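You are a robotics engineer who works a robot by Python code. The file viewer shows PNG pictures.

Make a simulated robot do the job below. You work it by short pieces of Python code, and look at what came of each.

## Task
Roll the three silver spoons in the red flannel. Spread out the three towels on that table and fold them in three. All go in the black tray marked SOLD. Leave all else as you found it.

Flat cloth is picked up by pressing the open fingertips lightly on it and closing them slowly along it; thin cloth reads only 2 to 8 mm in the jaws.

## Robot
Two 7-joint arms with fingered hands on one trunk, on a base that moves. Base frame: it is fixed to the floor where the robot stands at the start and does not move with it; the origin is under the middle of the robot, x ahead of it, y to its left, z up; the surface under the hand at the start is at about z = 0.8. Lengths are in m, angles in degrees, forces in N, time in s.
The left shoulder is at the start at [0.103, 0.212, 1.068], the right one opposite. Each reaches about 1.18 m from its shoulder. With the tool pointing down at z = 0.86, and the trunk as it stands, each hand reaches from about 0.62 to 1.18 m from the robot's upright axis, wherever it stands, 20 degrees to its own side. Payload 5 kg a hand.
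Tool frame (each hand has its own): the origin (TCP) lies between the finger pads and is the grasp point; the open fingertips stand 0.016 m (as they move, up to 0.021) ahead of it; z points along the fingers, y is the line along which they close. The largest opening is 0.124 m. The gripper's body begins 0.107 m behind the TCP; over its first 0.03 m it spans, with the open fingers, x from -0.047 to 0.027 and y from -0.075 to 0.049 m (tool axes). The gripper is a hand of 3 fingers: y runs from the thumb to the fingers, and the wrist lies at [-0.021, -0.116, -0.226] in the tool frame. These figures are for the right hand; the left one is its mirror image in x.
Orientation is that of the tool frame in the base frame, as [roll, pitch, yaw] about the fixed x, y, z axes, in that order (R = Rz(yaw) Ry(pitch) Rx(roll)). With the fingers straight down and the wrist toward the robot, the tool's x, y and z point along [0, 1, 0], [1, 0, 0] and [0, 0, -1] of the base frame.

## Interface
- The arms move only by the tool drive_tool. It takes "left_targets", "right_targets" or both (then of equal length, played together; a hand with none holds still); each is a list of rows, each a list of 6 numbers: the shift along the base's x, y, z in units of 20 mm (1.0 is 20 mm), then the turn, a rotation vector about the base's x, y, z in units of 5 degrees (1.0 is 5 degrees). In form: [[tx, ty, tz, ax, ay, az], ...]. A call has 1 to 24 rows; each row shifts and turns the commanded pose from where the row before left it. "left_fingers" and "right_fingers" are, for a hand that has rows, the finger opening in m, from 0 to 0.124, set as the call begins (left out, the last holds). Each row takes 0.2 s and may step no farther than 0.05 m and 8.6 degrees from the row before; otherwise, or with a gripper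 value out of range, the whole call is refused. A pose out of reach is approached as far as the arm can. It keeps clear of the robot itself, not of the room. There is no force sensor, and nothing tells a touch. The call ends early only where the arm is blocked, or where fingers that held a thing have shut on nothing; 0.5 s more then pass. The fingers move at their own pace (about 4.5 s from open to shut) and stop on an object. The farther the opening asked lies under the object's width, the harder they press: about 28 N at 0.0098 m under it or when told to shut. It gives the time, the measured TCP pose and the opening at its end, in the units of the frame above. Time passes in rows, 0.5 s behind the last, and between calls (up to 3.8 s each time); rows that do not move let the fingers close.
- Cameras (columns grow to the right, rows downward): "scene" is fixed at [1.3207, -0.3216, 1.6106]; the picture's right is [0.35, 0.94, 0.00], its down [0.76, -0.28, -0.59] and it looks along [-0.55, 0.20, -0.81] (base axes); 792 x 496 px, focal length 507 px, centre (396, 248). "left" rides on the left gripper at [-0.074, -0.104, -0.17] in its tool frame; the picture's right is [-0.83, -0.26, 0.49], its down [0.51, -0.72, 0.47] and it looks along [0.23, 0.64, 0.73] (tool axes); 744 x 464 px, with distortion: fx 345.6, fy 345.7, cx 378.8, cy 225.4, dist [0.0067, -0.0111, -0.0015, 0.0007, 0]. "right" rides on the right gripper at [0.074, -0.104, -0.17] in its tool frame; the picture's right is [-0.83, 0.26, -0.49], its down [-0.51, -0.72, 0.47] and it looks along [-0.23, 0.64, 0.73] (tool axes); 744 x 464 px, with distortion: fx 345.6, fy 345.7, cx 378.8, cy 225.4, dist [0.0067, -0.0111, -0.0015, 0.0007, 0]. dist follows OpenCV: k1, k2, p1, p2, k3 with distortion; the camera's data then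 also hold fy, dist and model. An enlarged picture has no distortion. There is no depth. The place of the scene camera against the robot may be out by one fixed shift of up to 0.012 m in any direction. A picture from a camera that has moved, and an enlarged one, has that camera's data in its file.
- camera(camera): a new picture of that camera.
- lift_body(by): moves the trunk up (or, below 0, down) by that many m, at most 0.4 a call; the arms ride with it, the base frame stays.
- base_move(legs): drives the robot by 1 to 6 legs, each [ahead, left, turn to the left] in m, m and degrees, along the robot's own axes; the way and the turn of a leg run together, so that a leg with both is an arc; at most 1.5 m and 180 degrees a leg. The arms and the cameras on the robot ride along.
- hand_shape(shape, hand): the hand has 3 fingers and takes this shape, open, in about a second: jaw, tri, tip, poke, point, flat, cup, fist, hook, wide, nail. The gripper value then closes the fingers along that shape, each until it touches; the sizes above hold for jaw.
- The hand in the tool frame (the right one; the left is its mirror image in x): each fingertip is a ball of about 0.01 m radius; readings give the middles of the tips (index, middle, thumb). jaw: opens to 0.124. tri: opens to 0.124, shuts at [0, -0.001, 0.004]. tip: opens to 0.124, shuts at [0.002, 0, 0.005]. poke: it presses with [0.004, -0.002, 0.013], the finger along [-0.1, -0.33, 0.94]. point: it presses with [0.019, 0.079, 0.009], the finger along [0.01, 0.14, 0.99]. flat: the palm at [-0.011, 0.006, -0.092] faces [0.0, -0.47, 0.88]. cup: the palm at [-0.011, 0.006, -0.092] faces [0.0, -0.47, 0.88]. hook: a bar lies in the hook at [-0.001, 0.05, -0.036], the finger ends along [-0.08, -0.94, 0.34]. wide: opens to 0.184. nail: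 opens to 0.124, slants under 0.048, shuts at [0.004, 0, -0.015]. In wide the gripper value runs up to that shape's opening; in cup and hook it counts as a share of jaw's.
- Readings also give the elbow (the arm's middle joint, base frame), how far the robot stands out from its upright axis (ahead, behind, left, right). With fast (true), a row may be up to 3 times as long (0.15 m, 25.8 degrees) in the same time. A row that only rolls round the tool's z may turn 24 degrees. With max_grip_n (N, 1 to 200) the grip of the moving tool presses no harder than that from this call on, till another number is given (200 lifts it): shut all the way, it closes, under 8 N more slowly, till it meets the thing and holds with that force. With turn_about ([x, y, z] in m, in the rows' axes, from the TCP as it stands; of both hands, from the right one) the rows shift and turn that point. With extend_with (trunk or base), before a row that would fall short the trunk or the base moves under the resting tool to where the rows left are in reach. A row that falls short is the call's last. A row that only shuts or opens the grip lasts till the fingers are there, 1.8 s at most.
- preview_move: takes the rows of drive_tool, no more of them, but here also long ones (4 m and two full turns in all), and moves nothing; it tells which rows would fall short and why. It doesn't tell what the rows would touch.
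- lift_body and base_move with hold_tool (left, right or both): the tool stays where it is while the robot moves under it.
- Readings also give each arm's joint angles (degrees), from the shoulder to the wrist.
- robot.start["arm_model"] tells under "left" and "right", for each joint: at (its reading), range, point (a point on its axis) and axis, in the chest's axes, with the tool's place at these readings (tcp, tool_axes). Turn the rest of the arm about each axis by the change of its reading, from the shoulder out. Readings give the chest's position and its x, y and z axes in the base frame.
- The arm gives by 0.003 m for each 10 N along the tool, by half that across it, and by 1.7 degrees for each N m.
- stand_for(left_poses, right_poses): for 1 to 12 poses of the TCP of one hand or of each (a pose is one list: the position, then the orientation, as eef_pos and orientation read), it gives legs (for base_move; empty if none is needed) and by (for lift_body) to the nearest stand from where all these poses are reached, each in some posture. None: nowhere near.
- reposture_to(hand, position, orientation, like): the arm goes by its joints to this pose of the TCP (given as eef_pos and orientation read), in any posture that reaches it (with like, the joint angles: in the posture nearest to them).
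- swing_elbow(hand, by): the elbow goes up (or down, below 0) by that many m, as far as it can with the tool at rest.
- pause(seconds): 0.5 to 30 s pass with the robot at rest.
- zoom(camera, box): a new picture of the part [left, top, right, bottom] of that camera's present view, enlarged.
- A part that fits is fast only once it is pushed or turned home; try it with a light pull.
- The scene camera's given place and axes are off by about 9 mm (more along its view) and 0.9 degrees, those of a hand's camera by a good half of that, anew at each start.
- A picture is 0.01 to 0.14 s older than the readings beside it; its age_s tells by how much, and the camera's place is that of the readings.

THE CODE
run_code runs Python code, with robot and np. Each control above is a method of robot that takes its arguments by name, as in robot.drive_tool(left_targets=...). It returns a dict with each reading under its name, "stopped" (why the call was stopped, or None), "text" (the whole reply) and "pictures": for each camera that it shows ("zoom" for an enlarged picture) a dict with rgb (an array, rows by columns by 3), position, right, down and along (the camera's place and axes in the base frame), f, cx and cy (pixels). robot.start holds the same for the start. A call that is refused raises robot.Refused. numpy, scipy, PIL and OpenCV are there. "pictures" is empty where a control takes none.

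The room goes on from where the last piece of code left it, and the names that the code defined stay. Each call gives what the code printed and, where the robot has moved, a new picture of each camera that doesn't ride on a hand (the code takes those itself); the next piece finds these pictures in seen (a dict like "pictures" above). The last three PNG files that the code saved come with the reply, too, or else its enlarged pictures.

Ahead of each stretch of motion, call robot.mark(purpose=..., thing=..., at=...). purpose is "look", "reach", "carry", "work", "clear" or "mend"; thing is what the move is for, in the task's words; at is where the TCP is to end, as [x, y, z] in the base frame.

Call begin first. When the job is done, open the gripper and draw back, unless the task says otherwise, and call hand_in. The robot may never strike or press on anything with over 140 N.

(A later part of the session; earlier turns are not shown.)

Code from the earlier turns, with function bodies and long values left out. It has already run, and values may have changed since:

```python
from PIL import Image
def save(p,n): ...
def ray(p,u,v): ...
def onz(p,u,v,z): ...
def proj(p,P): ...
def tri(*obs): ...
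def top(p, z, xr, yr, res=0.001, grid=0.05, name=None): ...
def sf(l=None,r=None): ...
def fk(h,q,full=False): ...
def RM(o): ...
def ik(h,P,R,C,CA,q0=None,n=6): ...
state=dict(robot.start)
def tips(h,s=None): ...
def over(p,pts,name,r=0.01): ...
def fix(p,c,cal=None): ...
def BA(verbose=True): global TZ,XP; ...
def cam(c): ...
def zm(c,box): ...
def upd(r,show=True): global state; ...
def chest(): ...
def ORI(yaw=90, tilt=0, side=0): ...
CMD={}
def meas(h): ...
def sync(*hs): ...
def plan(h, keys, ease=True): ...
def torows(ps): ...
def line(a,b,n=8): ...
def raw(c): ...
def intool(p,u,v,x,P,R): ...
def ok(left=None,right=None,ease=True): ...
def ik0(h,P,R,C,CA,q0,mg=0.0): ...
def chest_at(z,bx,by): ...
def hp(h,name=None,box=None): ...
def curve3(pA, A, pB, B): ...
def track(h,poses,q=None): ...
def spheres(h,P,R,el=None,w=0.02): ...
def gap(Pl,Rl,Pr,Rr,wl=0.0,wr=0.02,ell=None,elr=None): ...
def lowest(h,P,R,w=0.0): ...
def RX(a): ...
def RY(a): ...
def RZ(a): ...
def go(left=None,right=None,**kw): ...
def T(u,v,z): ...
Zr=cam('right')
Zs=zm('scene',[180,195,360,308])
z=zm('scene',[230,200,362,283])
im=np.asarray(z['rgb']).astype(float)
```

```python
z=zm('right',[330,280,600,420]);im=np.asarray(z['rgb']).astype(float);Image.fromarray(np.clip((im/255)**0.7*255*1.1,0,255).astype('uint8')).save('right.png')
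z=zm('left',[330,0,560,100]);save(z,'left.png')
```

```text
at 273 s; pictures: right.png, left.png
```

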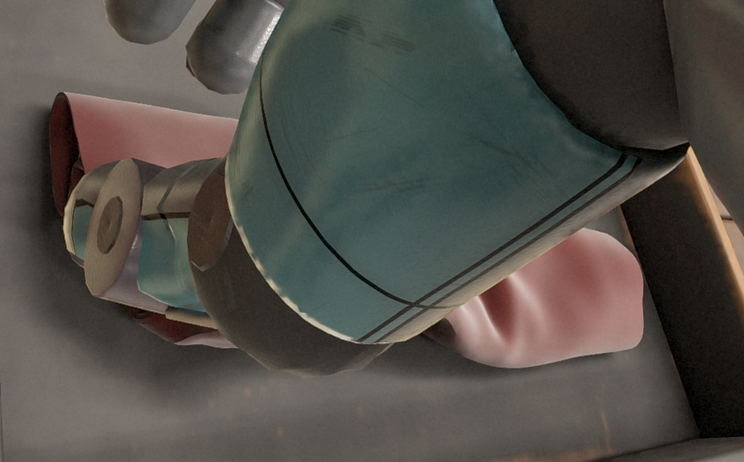

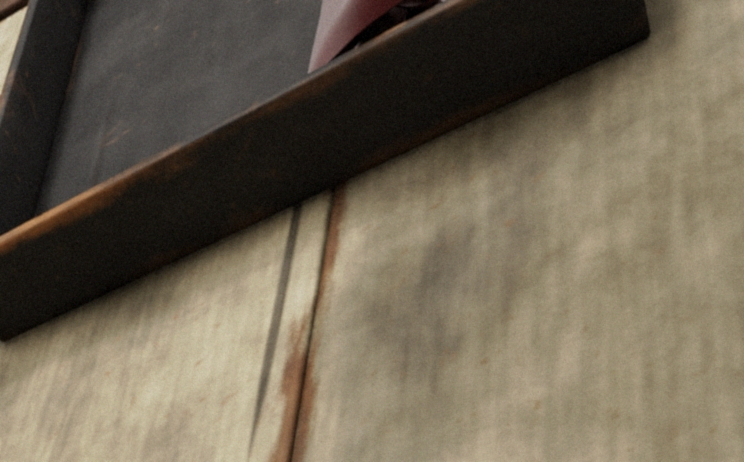

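```python
C,CA=chest();print(C)
for dy in (0,-0.15,-0.25,-0.35):
    print('dy',dy)
    for h,P,R in (('left',[0.72,-0.26,0.83],ORI(5.7,10)),('left',[0.85,-0.25,0.83],ORI(5.7,10)),('left',[0.76,-0.26,0.93],RY(-25)@ORI(5.7,5)),('left',[0.67,-0.27,0.86],RY(-45)@ORI(5.7,5)),
                  ('right',[0.76,-0.45,0.83],ORI(185.7,10)),('right',[0.87,-0.44,0.83],ORI(185.7,10)),('right',[0.69,-0.46,0.86],RY(-45)@ORI(185.7,5))):
        e,q=ik0(h,P,R,C+[0,dy,0],CA,[75,25,-85,80,95,-55,-50] if h=='left' else [85,55,-95,90,110,-50,-65],1); print('  ',h,P,round(e,2),q.round().astype(int))
```

```text
[0.106  0.1165 1.3498]
dy 0
   left [0.72, -0.26, 0.83] 0.0 [ 82 -10 -92  58  77 -54 -18]
   left [0.85, -0.25, 0.83] 1.55 [ 84 -22 -90  22  96 -55 -47]
   left [0.76, -0.26, 0.93] 0.0 [ 79  -3 -82  78  42 -56  -7]
   left [0.67, -0.27, 0.86] 0.0 [ 59  -3 -83  89   0 -60  -2]
   right [0.76, -0.45, 0.83] 0.0 [  83   59  -91   59  119  -72 -105]
   right [0.87, -0.44, 0.83] 0.0 [  85   36  -88   18  119  -84 -119]
   right [0.69, -0.46, 0.86] 0.0 [  68   86  -88   92  155  -28 -157]
dy -0.15
   left [0.72, -0.26, 0.83] 0.0 [ 80   9 -89  78  74 -56 -16]
   left [0.85, -0.25, 0.83] 0.0 [ 83   0 -88  51  89 -56 -39]
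   left [0.76, -0.26, 0.93] 0.0 [ 75  14 -78  95  43 -59 -11]
   left [0.67, -0.27, 0.86] 0.0 [ 52  14 -76 107   1 -60 -10]
   right [0.76, -0.45, 0.83] 0.0 [ 85  58 -94  76 114 -63 -88]
   right [0.87, -0.44, 0.83] 0.0 [ 86  42 -91  51 116 -71 -96]
   right [0.69, -0.46, 0.86] 0.0 [  67   82  -88  108  119  -13 -120]
dy -0.25
   left [0.72, -0.26, 0.83] 0.0 [ 79  20 -88  87  75 -56 -19]
   left [0.85, -0.25, 0.83] 0.0 [ 83  12 -87  62  89 -57 -40]
   left [0.76, -0.26, 0.93] 0.0 [ 73  25 -76 103  46 -57 -14]
   left [0.67, -0.27, 0.86] 0.0 [ 53  26 -76 115   4 -56  -9]
   right [0.76, -0.45, 0.83] 0.0 [ 86  53 -96  83 110 -59 -77]
   right [0.87, -0.44, 0.83] 0.0 [ 87  40 -93  59 114 -66 -86]
   right [0.69, -0.46, 0.86] 0.0 [ 67  76 -87 115  62 -13 -62]
dy -0.35
   left [0.72, -0.26, 0.83] 0.0 [ 78  31 -87  93  78 -56 -25]
   left [0.85, -0.25, 0.83] 0.0 [ 82  22 -86  68  91 -58 -44]
   left [0.76, -0.26, 0.93] 0.0 [ 72  36 -74 108  52 -54 -20]
   left [0.67, -0.27, 0.86] 0.0 [ 45  36 -66 121   9 -51 -18]
   right [0.76, -0.45, 0.83] 0.0 [ 88  47 -98  86 105 -55 -66]
   right [0.87, -0.44, 0.83] 0.0 [ 88  35 -95  63 112 -62 -77]
   right [0.69, -0.46, 0.86] 0.0 [ 54  67 -72 120  40 -26 -42]
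at 273 s; pictures: none, as the robot has not moved
```

```python
ps=cam('scene'); save(ps,'scene.png')
pz=zm('scene',[250,150,520,400]); save(pz,'z1.png')
pr=cam('right'); save(pr,'r.png')
print(state.keys())
print(meas('left'),meas('right'))
import inspect
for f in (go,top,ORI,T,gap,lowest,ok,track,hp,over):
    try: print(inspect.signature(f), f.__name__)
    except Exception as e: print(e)
```

```text
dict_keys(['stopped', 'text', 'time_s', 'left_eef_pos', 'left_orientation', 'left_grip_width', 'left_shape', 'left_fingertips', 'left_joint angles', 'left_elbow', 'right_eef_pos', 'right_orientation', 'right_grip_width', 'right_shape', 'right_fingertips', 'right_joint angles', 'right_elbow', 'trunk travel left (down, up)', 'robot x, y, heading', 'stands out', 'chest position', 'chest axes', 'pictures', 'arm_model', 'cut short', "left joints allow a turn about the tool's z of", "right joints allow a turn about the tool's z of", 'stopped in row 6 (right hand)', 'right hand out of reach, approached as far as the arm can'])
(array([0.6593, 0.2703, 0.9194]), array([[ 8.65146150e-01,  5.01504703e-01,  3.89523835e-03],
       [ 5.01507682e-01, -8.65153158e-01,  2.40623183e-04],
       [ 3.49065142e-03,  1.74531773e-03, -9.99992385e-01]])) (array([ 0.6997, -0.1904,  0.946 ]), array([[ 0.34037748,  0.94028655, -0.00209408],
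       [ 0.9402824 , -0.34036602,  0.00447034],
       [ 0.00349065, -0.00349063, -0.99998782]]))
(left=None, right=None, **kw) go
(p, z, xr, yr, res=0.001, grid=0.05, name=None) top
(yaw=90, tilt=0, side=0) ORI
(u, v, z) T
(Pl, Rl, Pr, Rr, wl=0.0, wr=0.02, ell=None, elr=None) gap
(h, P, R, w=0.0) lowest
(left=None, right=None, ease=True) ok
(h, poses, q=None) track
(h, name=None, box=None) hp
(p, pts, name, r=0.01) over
at 273 s; pictures: scene.png, z1.png, r.png
```

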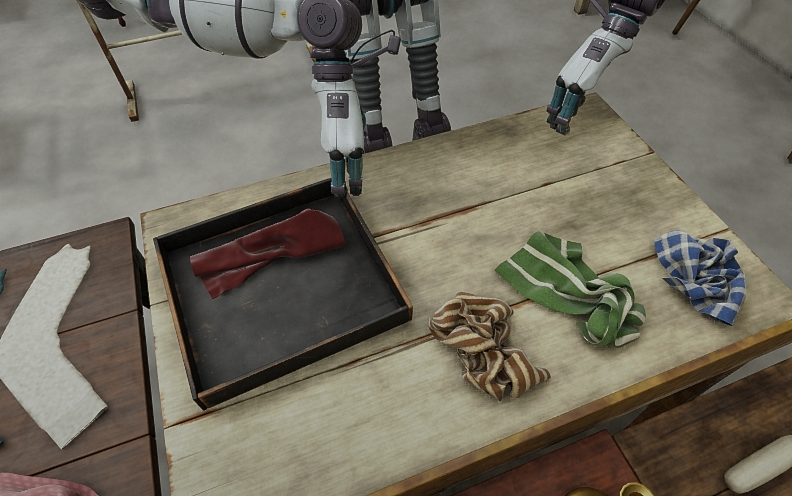

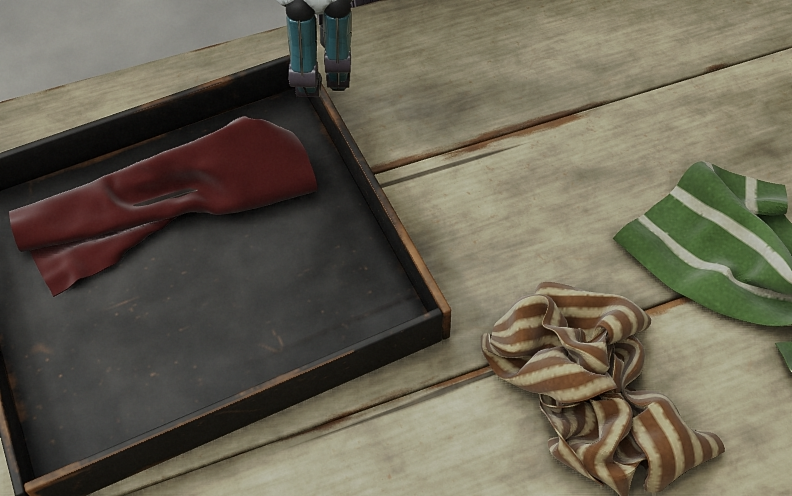

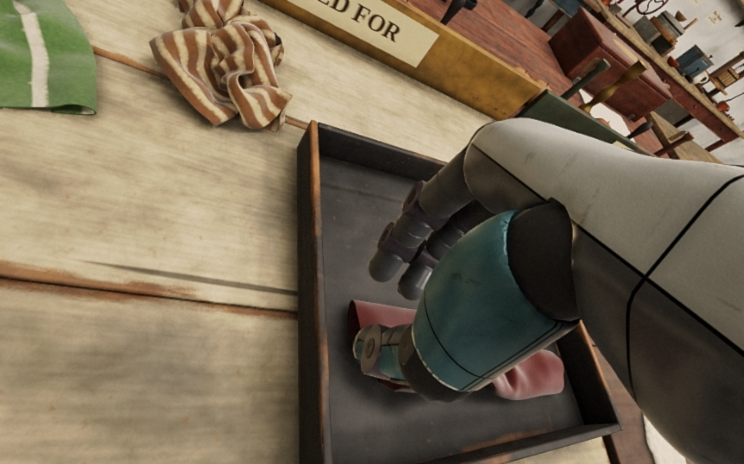

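```python
pz=zm('scene',[175,185,365,305]); save(pz,'z1.png')
top(pz,0.818,(0.60,0.82),(-0.54,-0.18),res=0.0004,grid=0.02,name='t1.png')
pl=cam('left'); save(pl,'l.png')
print(state['text'])
```

```text
time_s: 273.3
left_eef_pos: [0.6593, 0.2703, 0.9194]
left_orientation: [179.9, -0.2, 30.1]
left_grip_width: 0.033
left_shape: jaw
left_fingertips: [[-0.0094, 0.0274, 0.005], [0.0165, 0.0264, 0.0042], [-0.0004, -0.0281, 0.0045]]
left_joint angles: [77.1, 61.2, -83.3, 118.2, 71.6, -43.8, -3.0]
left_elbow: [0.359, 0.73, 1.227]
right_eef_pos: [0.6997, -0.1904, 0.946]
right_orientation: [-179.8, -0.2, 70.1]
right_grip_width: 0.0279
right_shape: jaw
right_fingertips: [[0.0081, 0.0239, 0.0042], [-0.0163, 0.0243, 0.0052], [-0.0001, -0.0238, 0.0032]]
right_joint angles: [55.1, 63.4, -55.8, 124.1, 31.2, -81.5, 76.2]
right_elbow: [0.2977, -0.51, 1.1743]
right joints allow a turn about the tool's z of: [90.0, -240.0]
trunk travel left (down, up): [-0.528, 0.035]
robot x, y, heading: [0.0929, 0.1159, 0.1]
stands out: [0.67, 0.26, 0.7, 0.72]
chest position: [0.106, 0.1165, 1.3498]
chest axes: [[0.9672, 0.0008, -0.2541], [-0.0009, 1.0, -0.0001], [0.2541, 0.0003, 0.9672]]
at 273 s; pictures: z1.png, t1.png, l.png
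```

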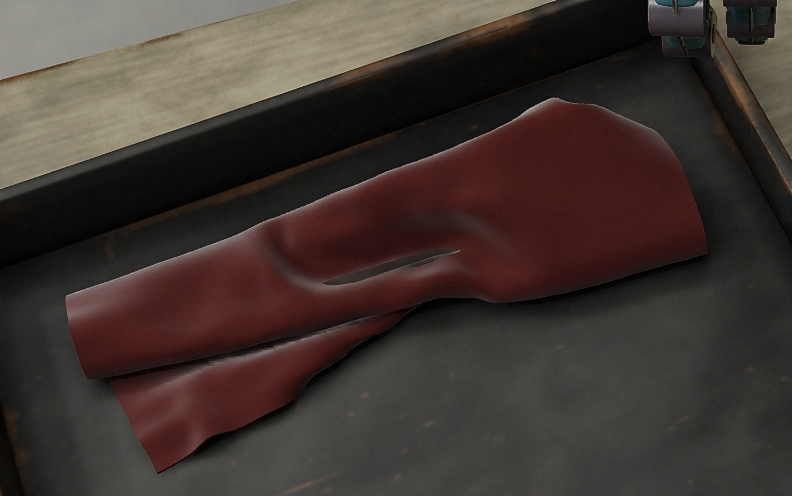

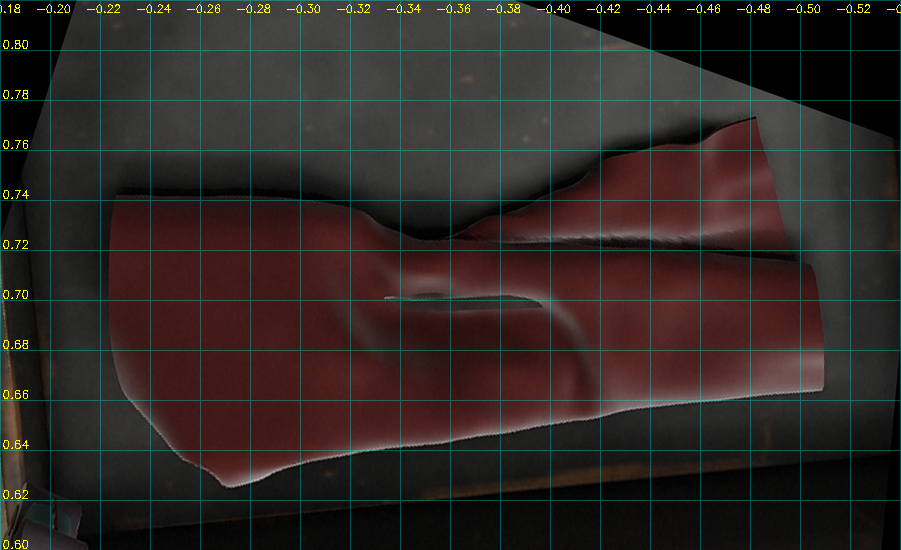

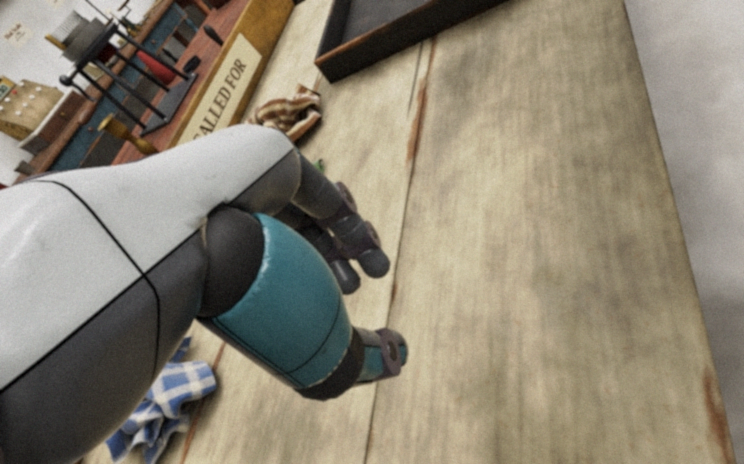

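```python
robot.mark(purpose='mend',thing='red flannel roll',at=[0.75,-0.46,0.83])
r=robot.base_move(legs=[[0,-0.22,0]]); upd(r); sync()
print(CMD['left'][0],CMD['right'][0])
PL=np.array([0.772,-0.262,0.832]); PR=np.array([0.75,-0.46,0.829])
print(gap(PL,ORI(6),PR,ORI(200),0.04,0.03))
print(gap(np.array([0.70,-0.265,0.826]),ORI(6),PR,ORI(200),0.04,0.03))
print(ok(left=[(10,PL+[0,0,0.06],ORI(6)),(14,PL,None),(18,[0.70,-0.265,0.832],None)],right=[(10,PR+[0,0,0.06],ORI(200)),(14,PR,None),(18,None,None)]))
```

```text
t 276.0 stopped None
  left [0.6599, 0.0541, 0.9195] [179.8, -0.2, 30.0] w 0.033 q [77, 61, -83, 118, 72, -44, -3] el [0.36, 0.51, 1.23]
  right [0.6984, -0.4068, 0.9463] [-179.8, -0.1, 69.9] w 0.0279 q [55, 64, -56, 124, 31, -82, 76] el [0.3, -0.73, 1.17]
[0.6599 0.0541 0.9195] [ 0.6984 -0.4068  0.9463]
0.052
0.05
True
at 276 s; pictures: scene
```

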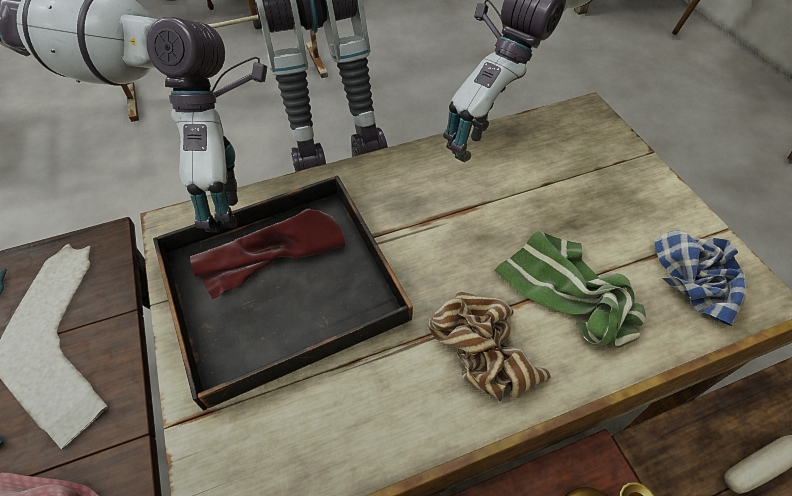

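```python
robot.mark(purpose='mend',thing='red flannel roll',at=[0.75,-0.46,0.86])
go(left=[(7,[0.76,-0.17,0.915],ORI(12)),(13,[0.772,-0.262,0.865],ORI(4))],right=[(9,[0.745,-0.455,0.91],ORI(175)),(13,[0.75,-0.46,0.862],ORI(200))],lf=0.04,rf=0.033)
pl=cam('left'); pr=cam('right'); ps=zm('scene',[175,165,385,305])
save(pl,'l.png'); save(pr,'r.png'); save(ps,'s.png')
```

```text
t 280.8 stopped None
  left [0.7721, -0.2635, 0.8653] [-179.8, 0.1, 4.2] w 0.0385 q [80, 18, -84, 80, 85, -51, -31] el [0.55, 0.22, 1.15]
  right [0.7495, -0.4619, 0.8619] [-179.9, 0.0, -159.9] w 0.033 q [67, 52, -61, 75, 106, -84, -96] el [0.39, -0.67, 1.16]
   err left [ 0.1 -1.5  0.3] [0.2 0.1 0.2] tips [[0.7657, -0.2941, 0.8603], [0.7894, -0.2908, 0.86], [0.7703, -0.233, 0.8612]]
   err right [-0.5 -1.9 -0.1] [-0.1 -0.   0.1] tips [[0.7332, -0.4398, 0.8564], [0.7551, -0.4315, 0.8573], [0.7587, -0.488, 0.8595]]
at 281 s; pictures: scene, l.png, r.png, s.png
```

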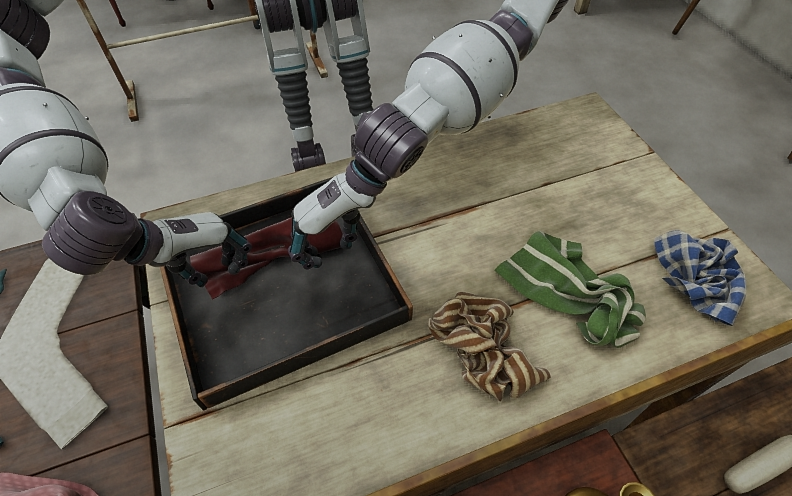

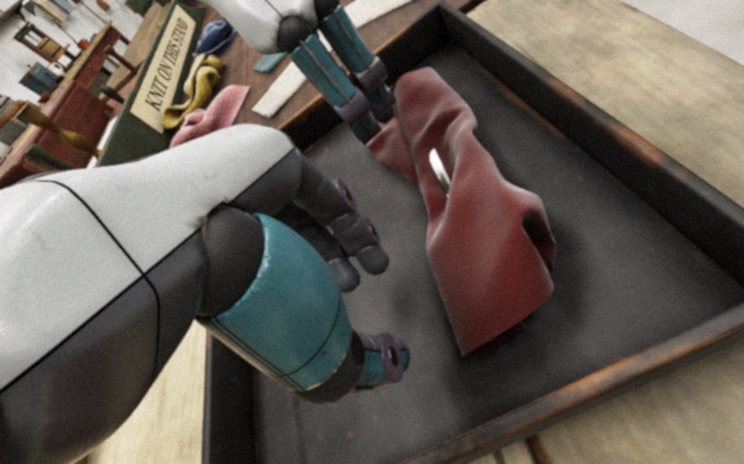

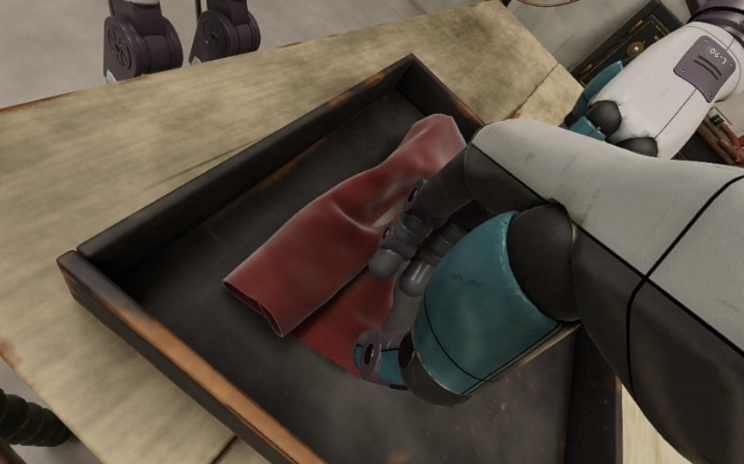

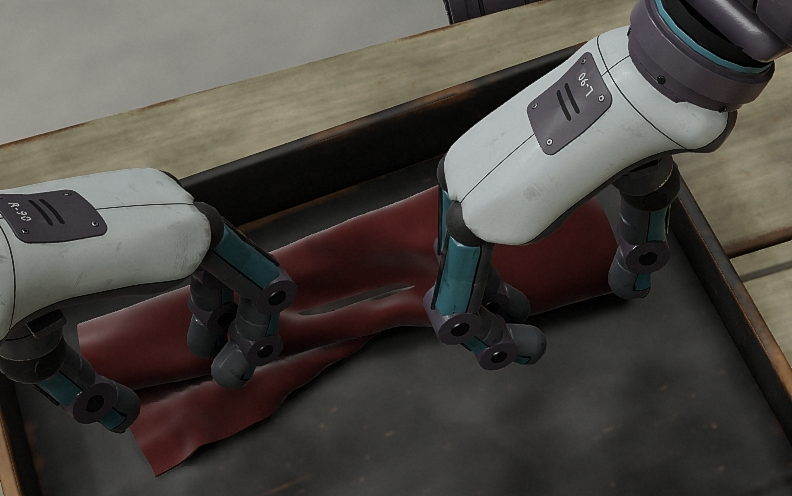

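```python
tl=np.array(tips('left')); tr=np.array(tips('right'))
ptsR=[[p[0],p[1],0.814] for p in tr]; ptsL=[[p[0],p[1],0.814] for p in tl]
pz=zm('right',[200,180,480,420]); over(pz,ptsR,'r.png')
pzl=zm('left',[320,100,620,400]); over(pzl,ptsL+ptsR,'l.png')
over(ps,ptsL+ptsR,'s.png')
```

```text
at 281 s; pictures: r.png, l.png, s.png
```

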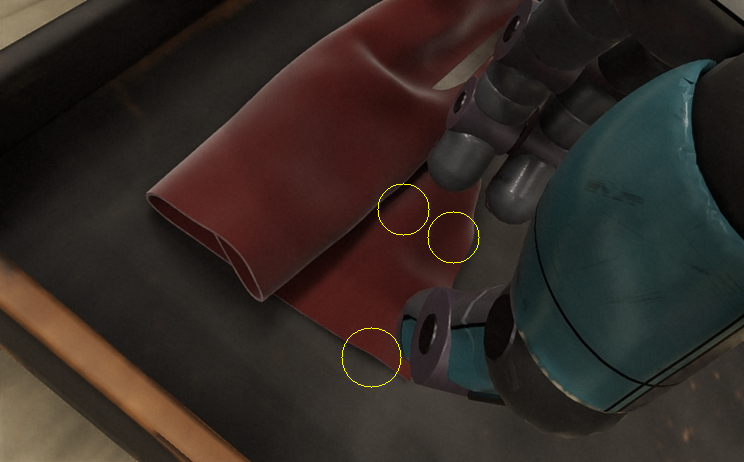

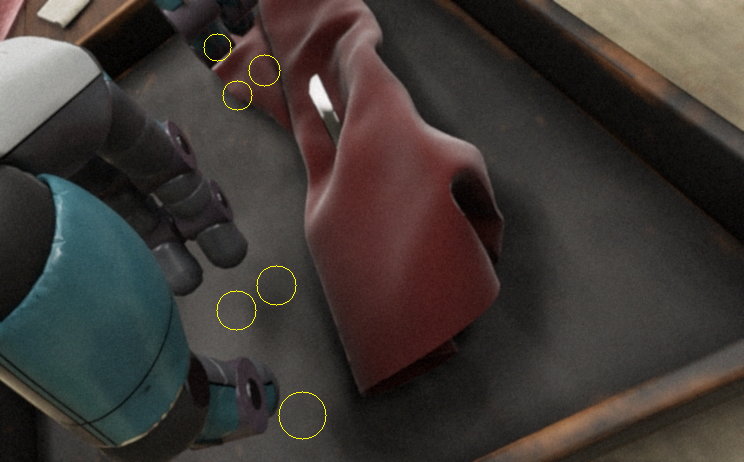

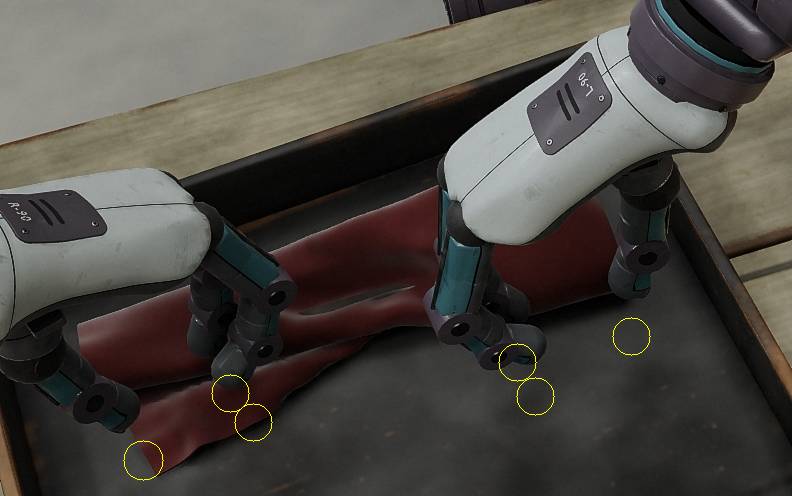

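```python
robot.mark(purpose='mend',thing='red flannel roll',at=[0.712,-0.264,0.831])
go(left=[(5,[0.768,-0.262,0.831],ORI(3)),(6,[0.768,-0.262,0.831],None),(14,[0.712,-0.264,0.831],ORI(0))],right=[(5,[0.7505,-0.4555,0.8290],ORI(200)),(14,None,None)])
pl=zm('left',[320,100,620,400]); pr=zm('right',[180,100,480,400]); ps=zm('scene',[175,165,385,305])
save(pl,'l.png'); save(pr,'r.png'); save(ps,'s.png')
```

```text
t 284.2 stopped None
  left [0.7118, -0.2651, 0.8315] [-179.7, 0.1, 0.0] w 0.0385 q [78, 20, -88, 86, 83, -49, -30] el [0.54, 0.24, 1.14]
  right [0.7502, -0.4573, 0.829] [-179.8, -0.1, -160.0] w 0.0345 q [65, 50, -62, 73, 105, -83, -98] el [0.39, -0.66, 1.15]
   err left [-0.2 -1.1  0.5] [ 0.3  0.1 -0. ] tips [[0.703, -0.2937, 0.8265], [0.7271, -0.2936, 0.8261], [0.7122, -0.2346, 0.8275]]
   err right [-0.3 -1.8  0. ] [-0.2  0.   0. ] tips [[0.7339, -0.4351, 0.8234], [0.7559, -0.427, 0.8243], [0.7594, -0.4834, 0.8267]]
at 284 s; pictures: scene, l.png, r.png, s.png
```

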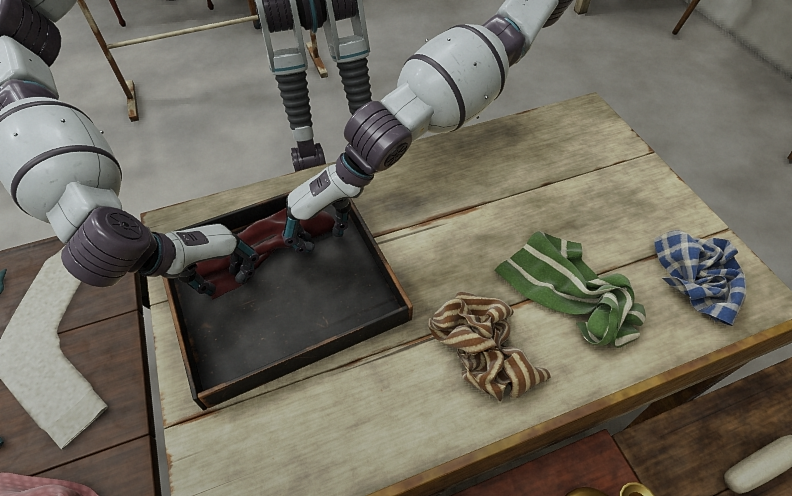

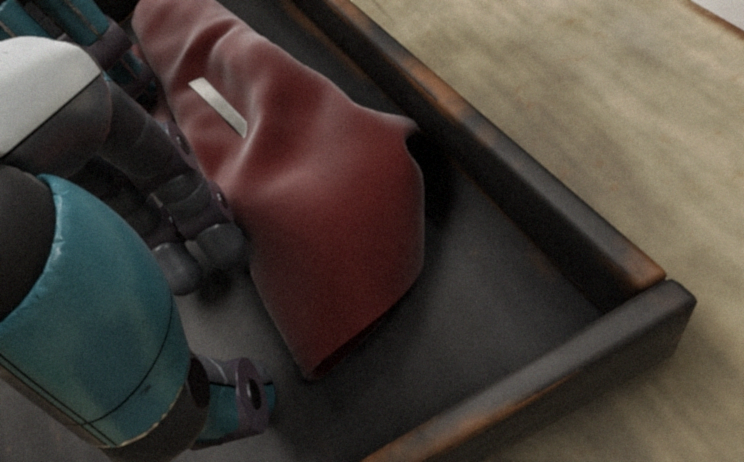

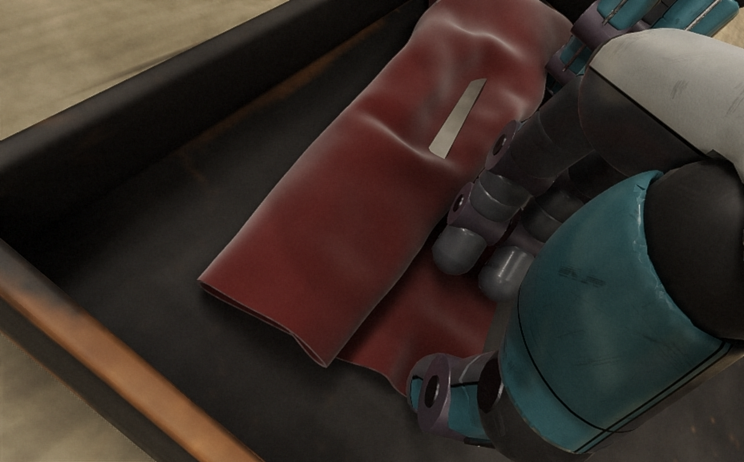

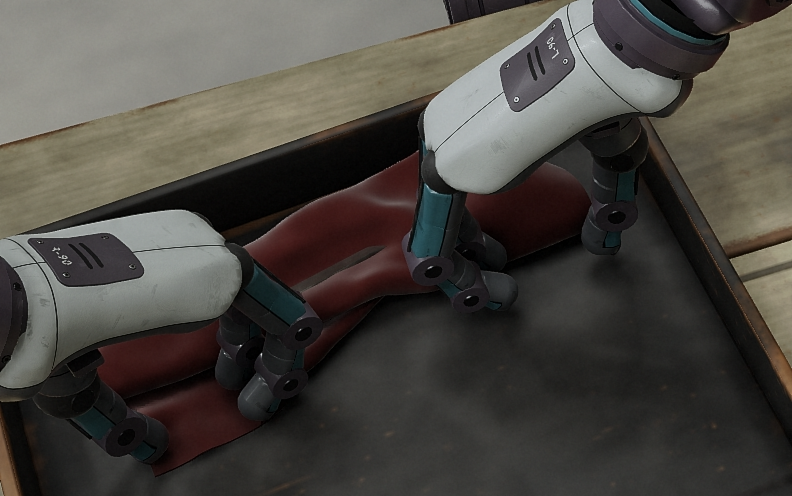

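```python
ps=zm('scene',[205,195,335,285]); save(ps,'s.png')
top(ps,0.814,(0.60,0.80),(-0.50,-0.20),res=0.00035,grid=0.02,name='t1.png')
pl=zm('left',[330,90,560,350]); save(pl,'l.png')
```

```text
at 284 s; pictures: s.png, t1.png, l.png
```

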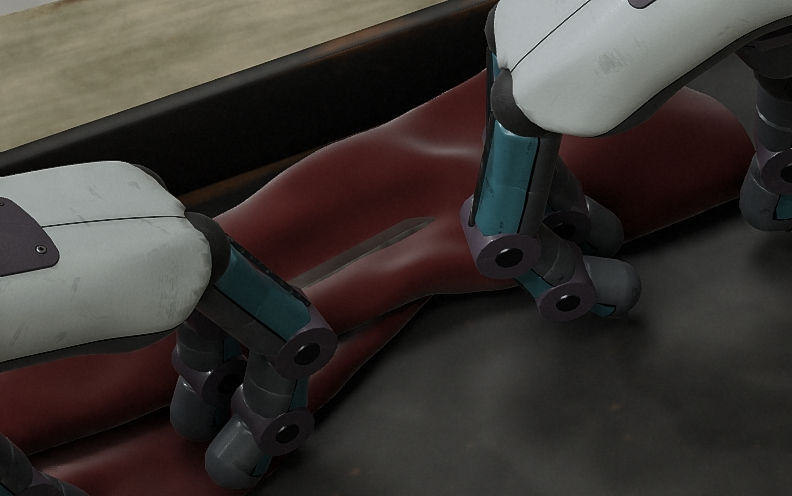

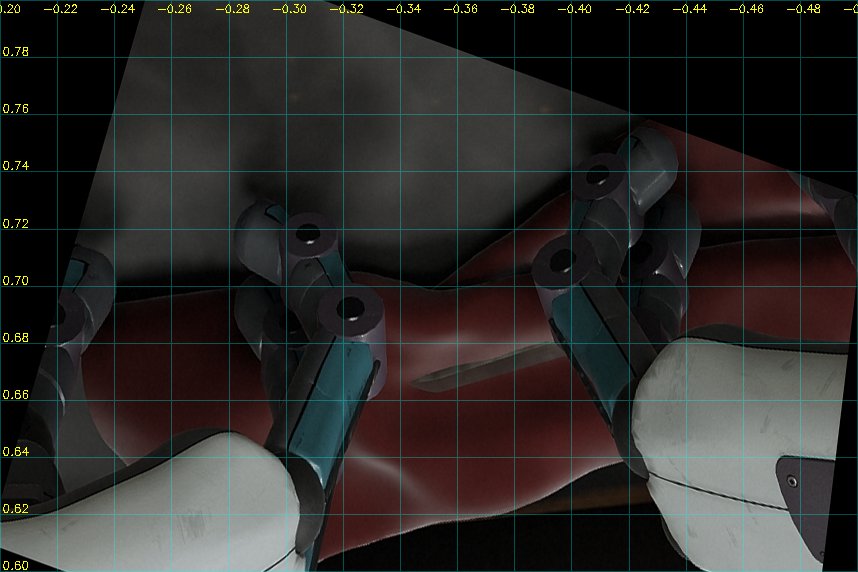

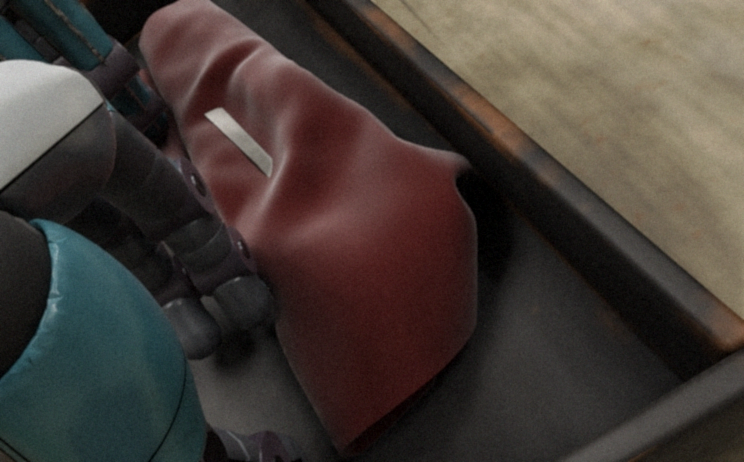

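```python
robot.mark(purpose='mend',thing='red flannel roll',at=[0.69,-0.20,0.89])
go(left=[(3,[0.718,-0.258,0.868],None),(7,[0.69,-0.20,0.892],ORI(20))],right=[(7,None,None)])
pl0=cam('left'); 
c=proj(pl0,np.array([0.655,-0.26,0.82])); print(c)
c=np.ravel(c)
pl=zm('left',[int(c[0]-110),int(c[1]-80),int(c[0]+110),int(c[1]+70)]); save(pl,'l.png')
ps=zm('scene',[235,175,365,265]); save(ps,'s.png')
pr=zm('right',[300,60,500,220]); save(pr,'r.png')
```

```text
t 286.1 stopped None
  left [0.6901, -0.201, 0.8929] [179.9, 0.0, 19.9] w 0.0385 q [79, 31, -86, 104, 64, -49, 4] el [0.51, 0.33, 1.16]
  right [0.7501, -0.4572, 0.8291] [-179.8, -0.1, -160.0] w 0.0343 q [65, 50, -62, 72, 105, -83, -98] el [0.39, -0.66, 1.15]
   err left [ 0.1 -1.   0.9] [-0.1 -0.  -0.1] tips [[0.6916, -0.2309, 0.888], [0.7142, -0.2226, 0.8877], [0.6801, -0.1722, 0.8886]]
   err right [-0.4 -1.7  0.1] [-0.2  0.   0. ] tips [[0.7338, -0.435, 0.8235], [0.7548, -0.4278, 0.8237], [0.7593, -0.4833, 0.8268]]
[462.44583813 255.4812609 ]
at 286 s; pictures: scene, l.png, s.png, r.png
```

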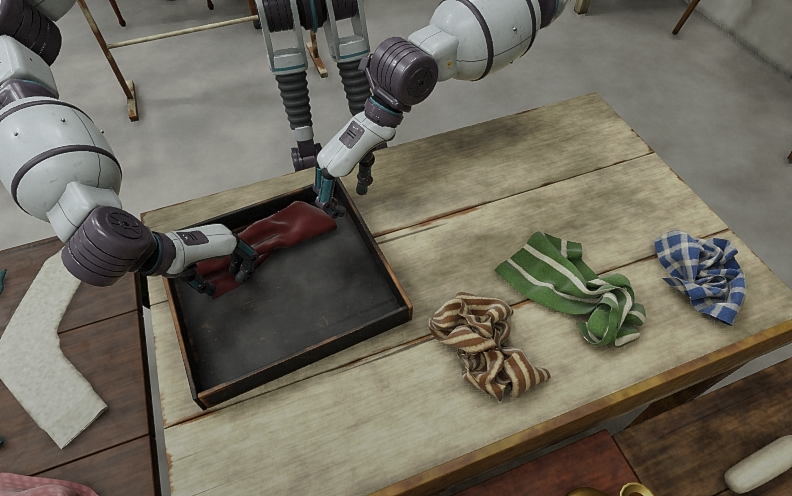

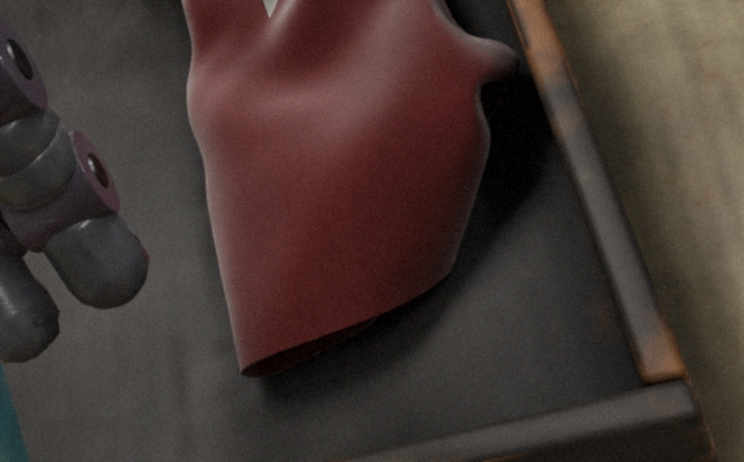

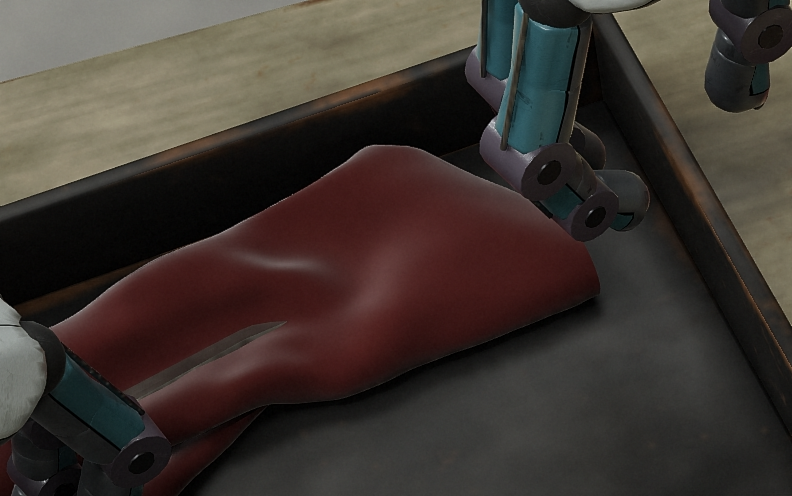

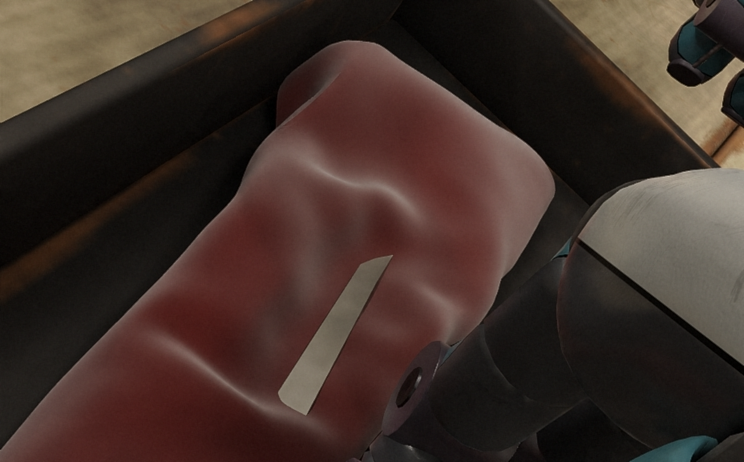

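```python
from PIL import Image
def bright(p,name,g=0.5,k=1.0):
    a=np.clip((p['rgb'].astype(float)/255*k)**g,0,1)*255
    Image.fromarray(a.astype(np.uint8)).save(name)
bright(pl,'l.png',0.5,1.3); bright(pr,'r.png',0.55,1.2)
print('far corner',tri((pl,243,372),(ps,598,292)))
print('apex',tri((pl,488,125),(ps,385,146),(pr,350,42)))
print('kink',tri((pl,450,270),(pr,490,118)))
top(pl,0.825,(0.58,0.74),(-0.36,-0.19),res=0.00025,grid=0.02,name='t1.png')
```

```text
far corner (array([ 0.6932, -0.2312,  0.8185]), [0.0015, 0.0015])
apex (array([ 0.619 , -0.2832,  0.8338]), [0.0036, 0.0044, 0.0012])
kink (array([ 0.6495, -0.2442,  0.8274]), [0.0144, 0.0144])
at 286 s; pictures: l.png, r.png, t1.png
```

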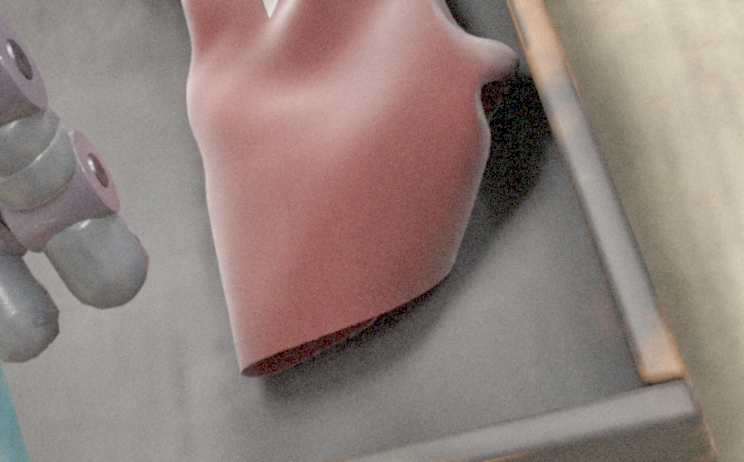

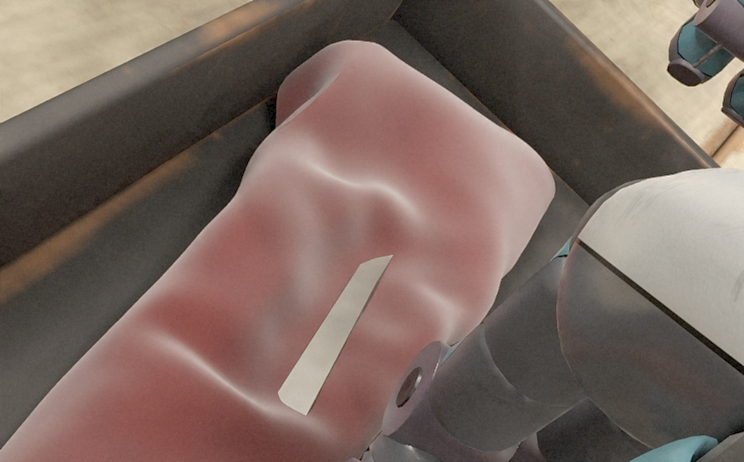

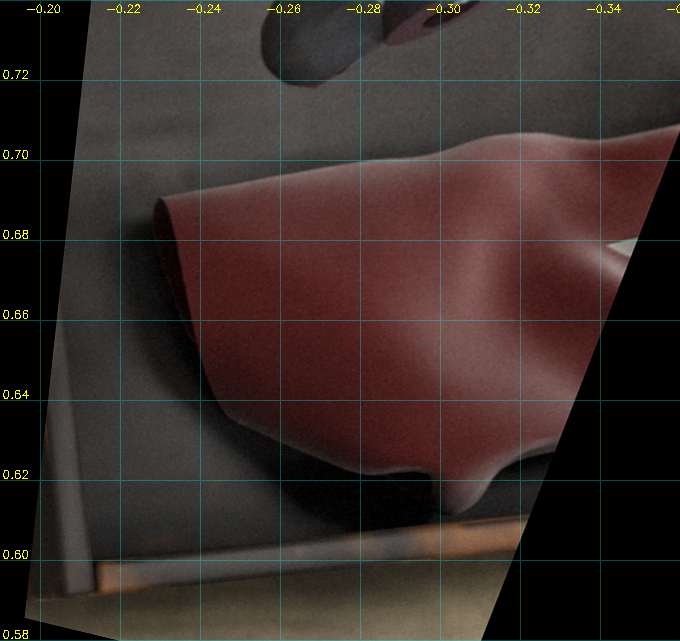

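```python
robot.mark(purpose='mend',thing='red flannel roll',at=[0.672,-0.246,0.829])
PRc=np.array([0.7495,-0.452,0.8280])
go(left=[(9,[0.678,-0.243,0.875],ORI(100)),(14,[0.673,-0.246,0.8295],ORI(102))],right=[(2,[0.7505,-0.4555,0.8278],ORI(200,-2)),(14,None,None)],show=False)
go(left=[(9,None,None)],right=[(7,[0.748,-0.449,0.8282],None),(9,None,None)],rf=0.0,max_grip_n=12)
pl=zm('left',[250,120,560,400]); pr=zm('right',[180,100,480,400]); ps=zm('scene',[175,165,385,305])
save(pl,'l.png'); save(pr,'r.png'); save(ps,'s.png')
```

```text
t 294.4 stopped None
  left [0.6721, -0.2474, 0.8297] [-179.9, 0.1, 102.0] w 0.0385 q [62, 13, -80, 103, 11, -99, 90] el [0.48, 0.19, 1.02]
  right [0.7483, -0.4513, 0.8297] [178.1, 0.0, -160.1] w 0.0 q [65, 50, -61, 72, 107, -83, -98] el [0.39, -0.66, 1.14]
   err left [-0.9 -1.4  0.2] [-0.1  0.1 -0. ] tips [[0.7019, -0.2501, 0.8248], [0.6968, -0.2265, 0.8244], [0.6422, -0.2534, 0.8256]]
   err right [ 0.3 -2.3  1.5] [-0.1 -0.  -0.1] tips [[0.739, -0.4514, 0.8249], [0.7631, -0.4464, 0.826], [0.7527, -0.4576, 0.8254]]
at 295 s; pictures: scene, l.png, r.png, s.png
```

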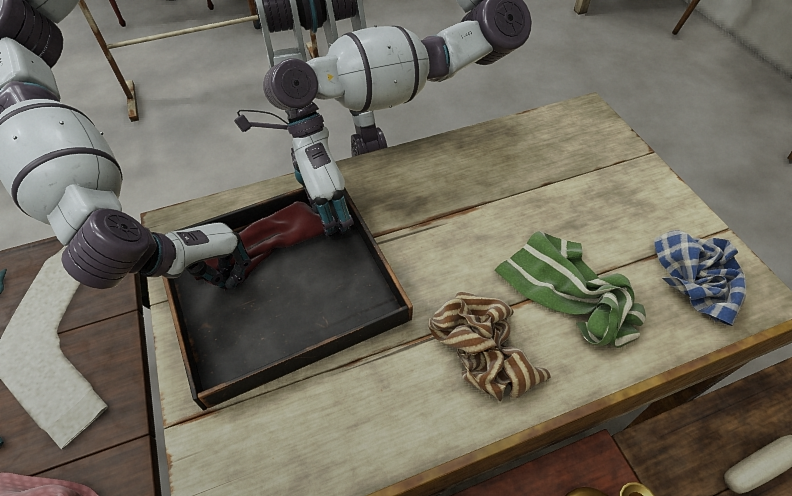

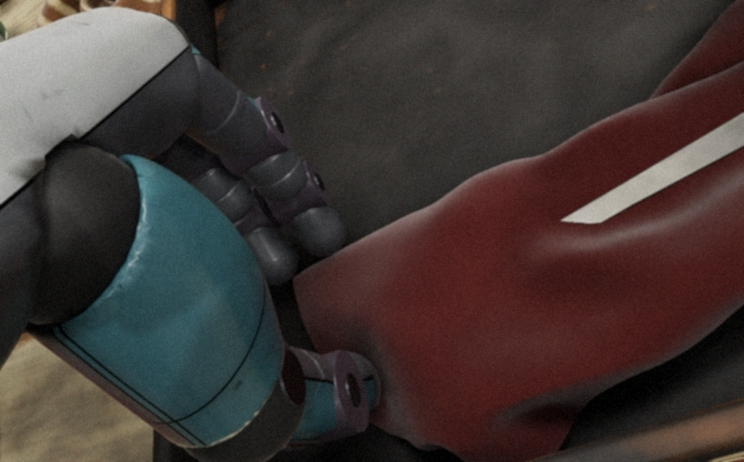

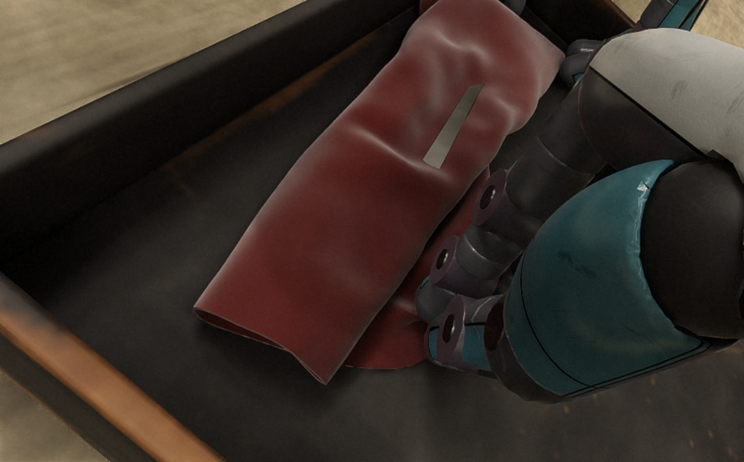

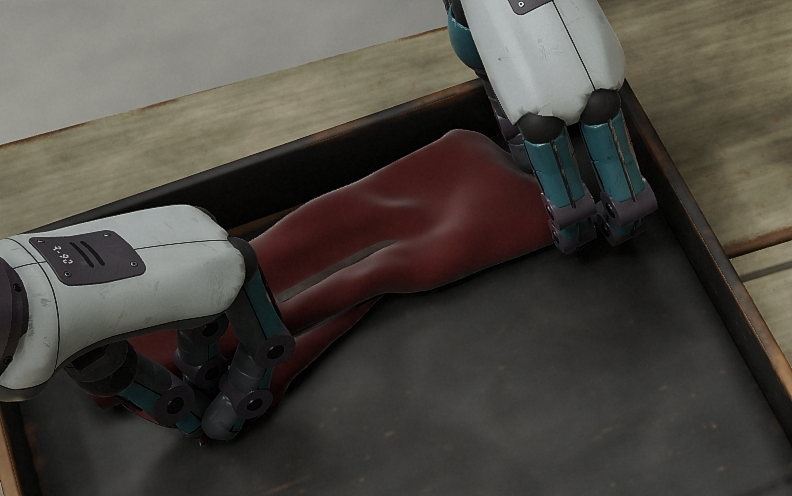

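```python
robot.mark(purpose='mend',thing='red flannel roll',at=[0.805,-0.244,0.828])
go(left=[(1,[0.673,-0.246,0.8282],None),(12,[0.805,-0.244,0.8285],ORI(88))],right=[(1,[0.748,-0.449,0.830],None),(12,[0.788,-0.452,0.834],ORI(180))])
pl=zm('left',[250,100,644,440]); pr=zm('right',[180,100,480,400]); ps=zm('scene',[185,185,405,335])
save(pl,'l.png'); save(pr,'r.png'); save(ps,'s.png')
```

```text
t 297.7 stopped None
  left [0.8048, -0.2455, 0.8285] [179.8, -0.2, 87.8] w 0.0387 q [69, 13, -78, 87, 20, -78, 72] el [0.51, 0.19, 1.07]
  right [0.7873, -0.4534, 0.8338] [179.9, -0.1, 179.9] w 0.0 q [65, 51, -60, 72, 105, -72, -82] el [0.38, -0.66, 1.15]
   err left [-0.2 -1.5  0. ] [ 0.2 -0.2 -0.2] tips [[0.8331, -0.2554, 0.8237], [0.8339, -0.2313, 0.8235], [0.7744, -0.2439, 0.8242]]
   err right [-0.7 -1.4 -0.2] [ 0.1  0.1 -0.1] tips [[0.7785, -0.4505, 0.8289], [0.8029, -0.454, 0.8301], [0.789, -0.4622, 0.8299]]
at 298 s; pictures: scene, l.png, r.png, s.png
```

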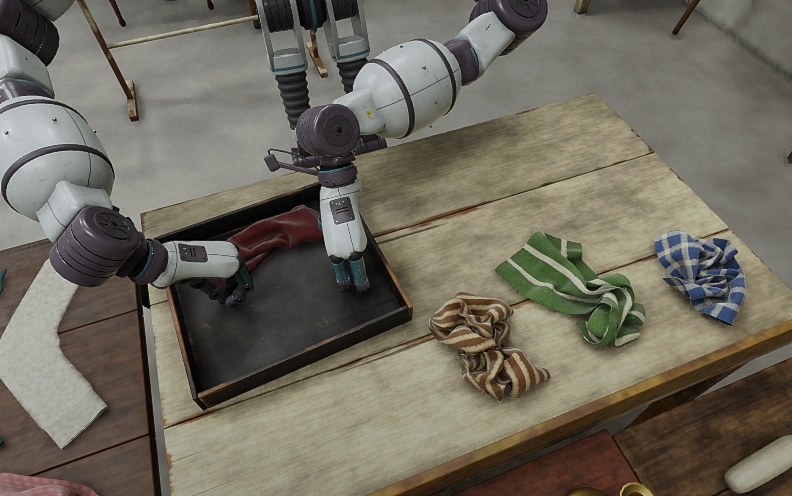

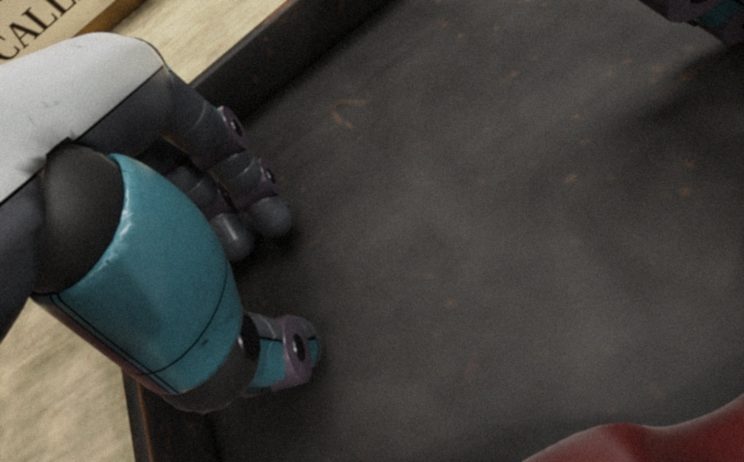

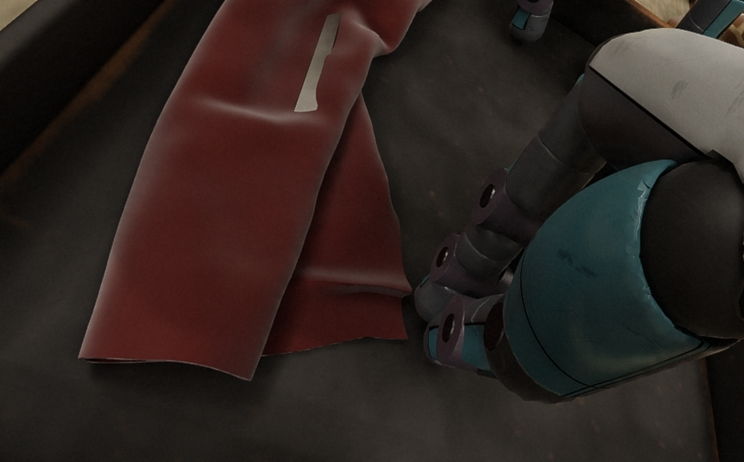

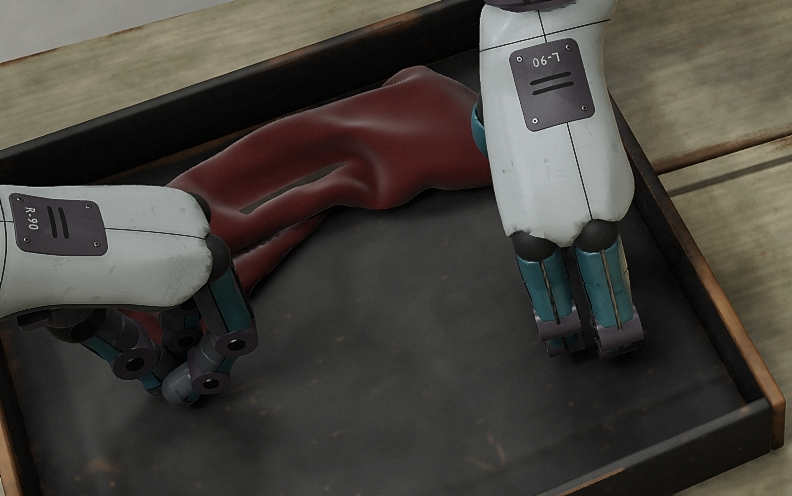

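```python
pl=cam('left'); pr=cam('right'); ps=zm('scene',[175,180,365,300])
bright(pl,'l.png',0.7,1.1); bright(pr,'r.png',0.7,1.2)
top(pr,0.82,(0.58,0.82),(-0.54,-0.18),res=0.0004,grid=0.02,name='t1.png')
```

```text
at 298 s; pictures: l.png, r.png, t1.png
```

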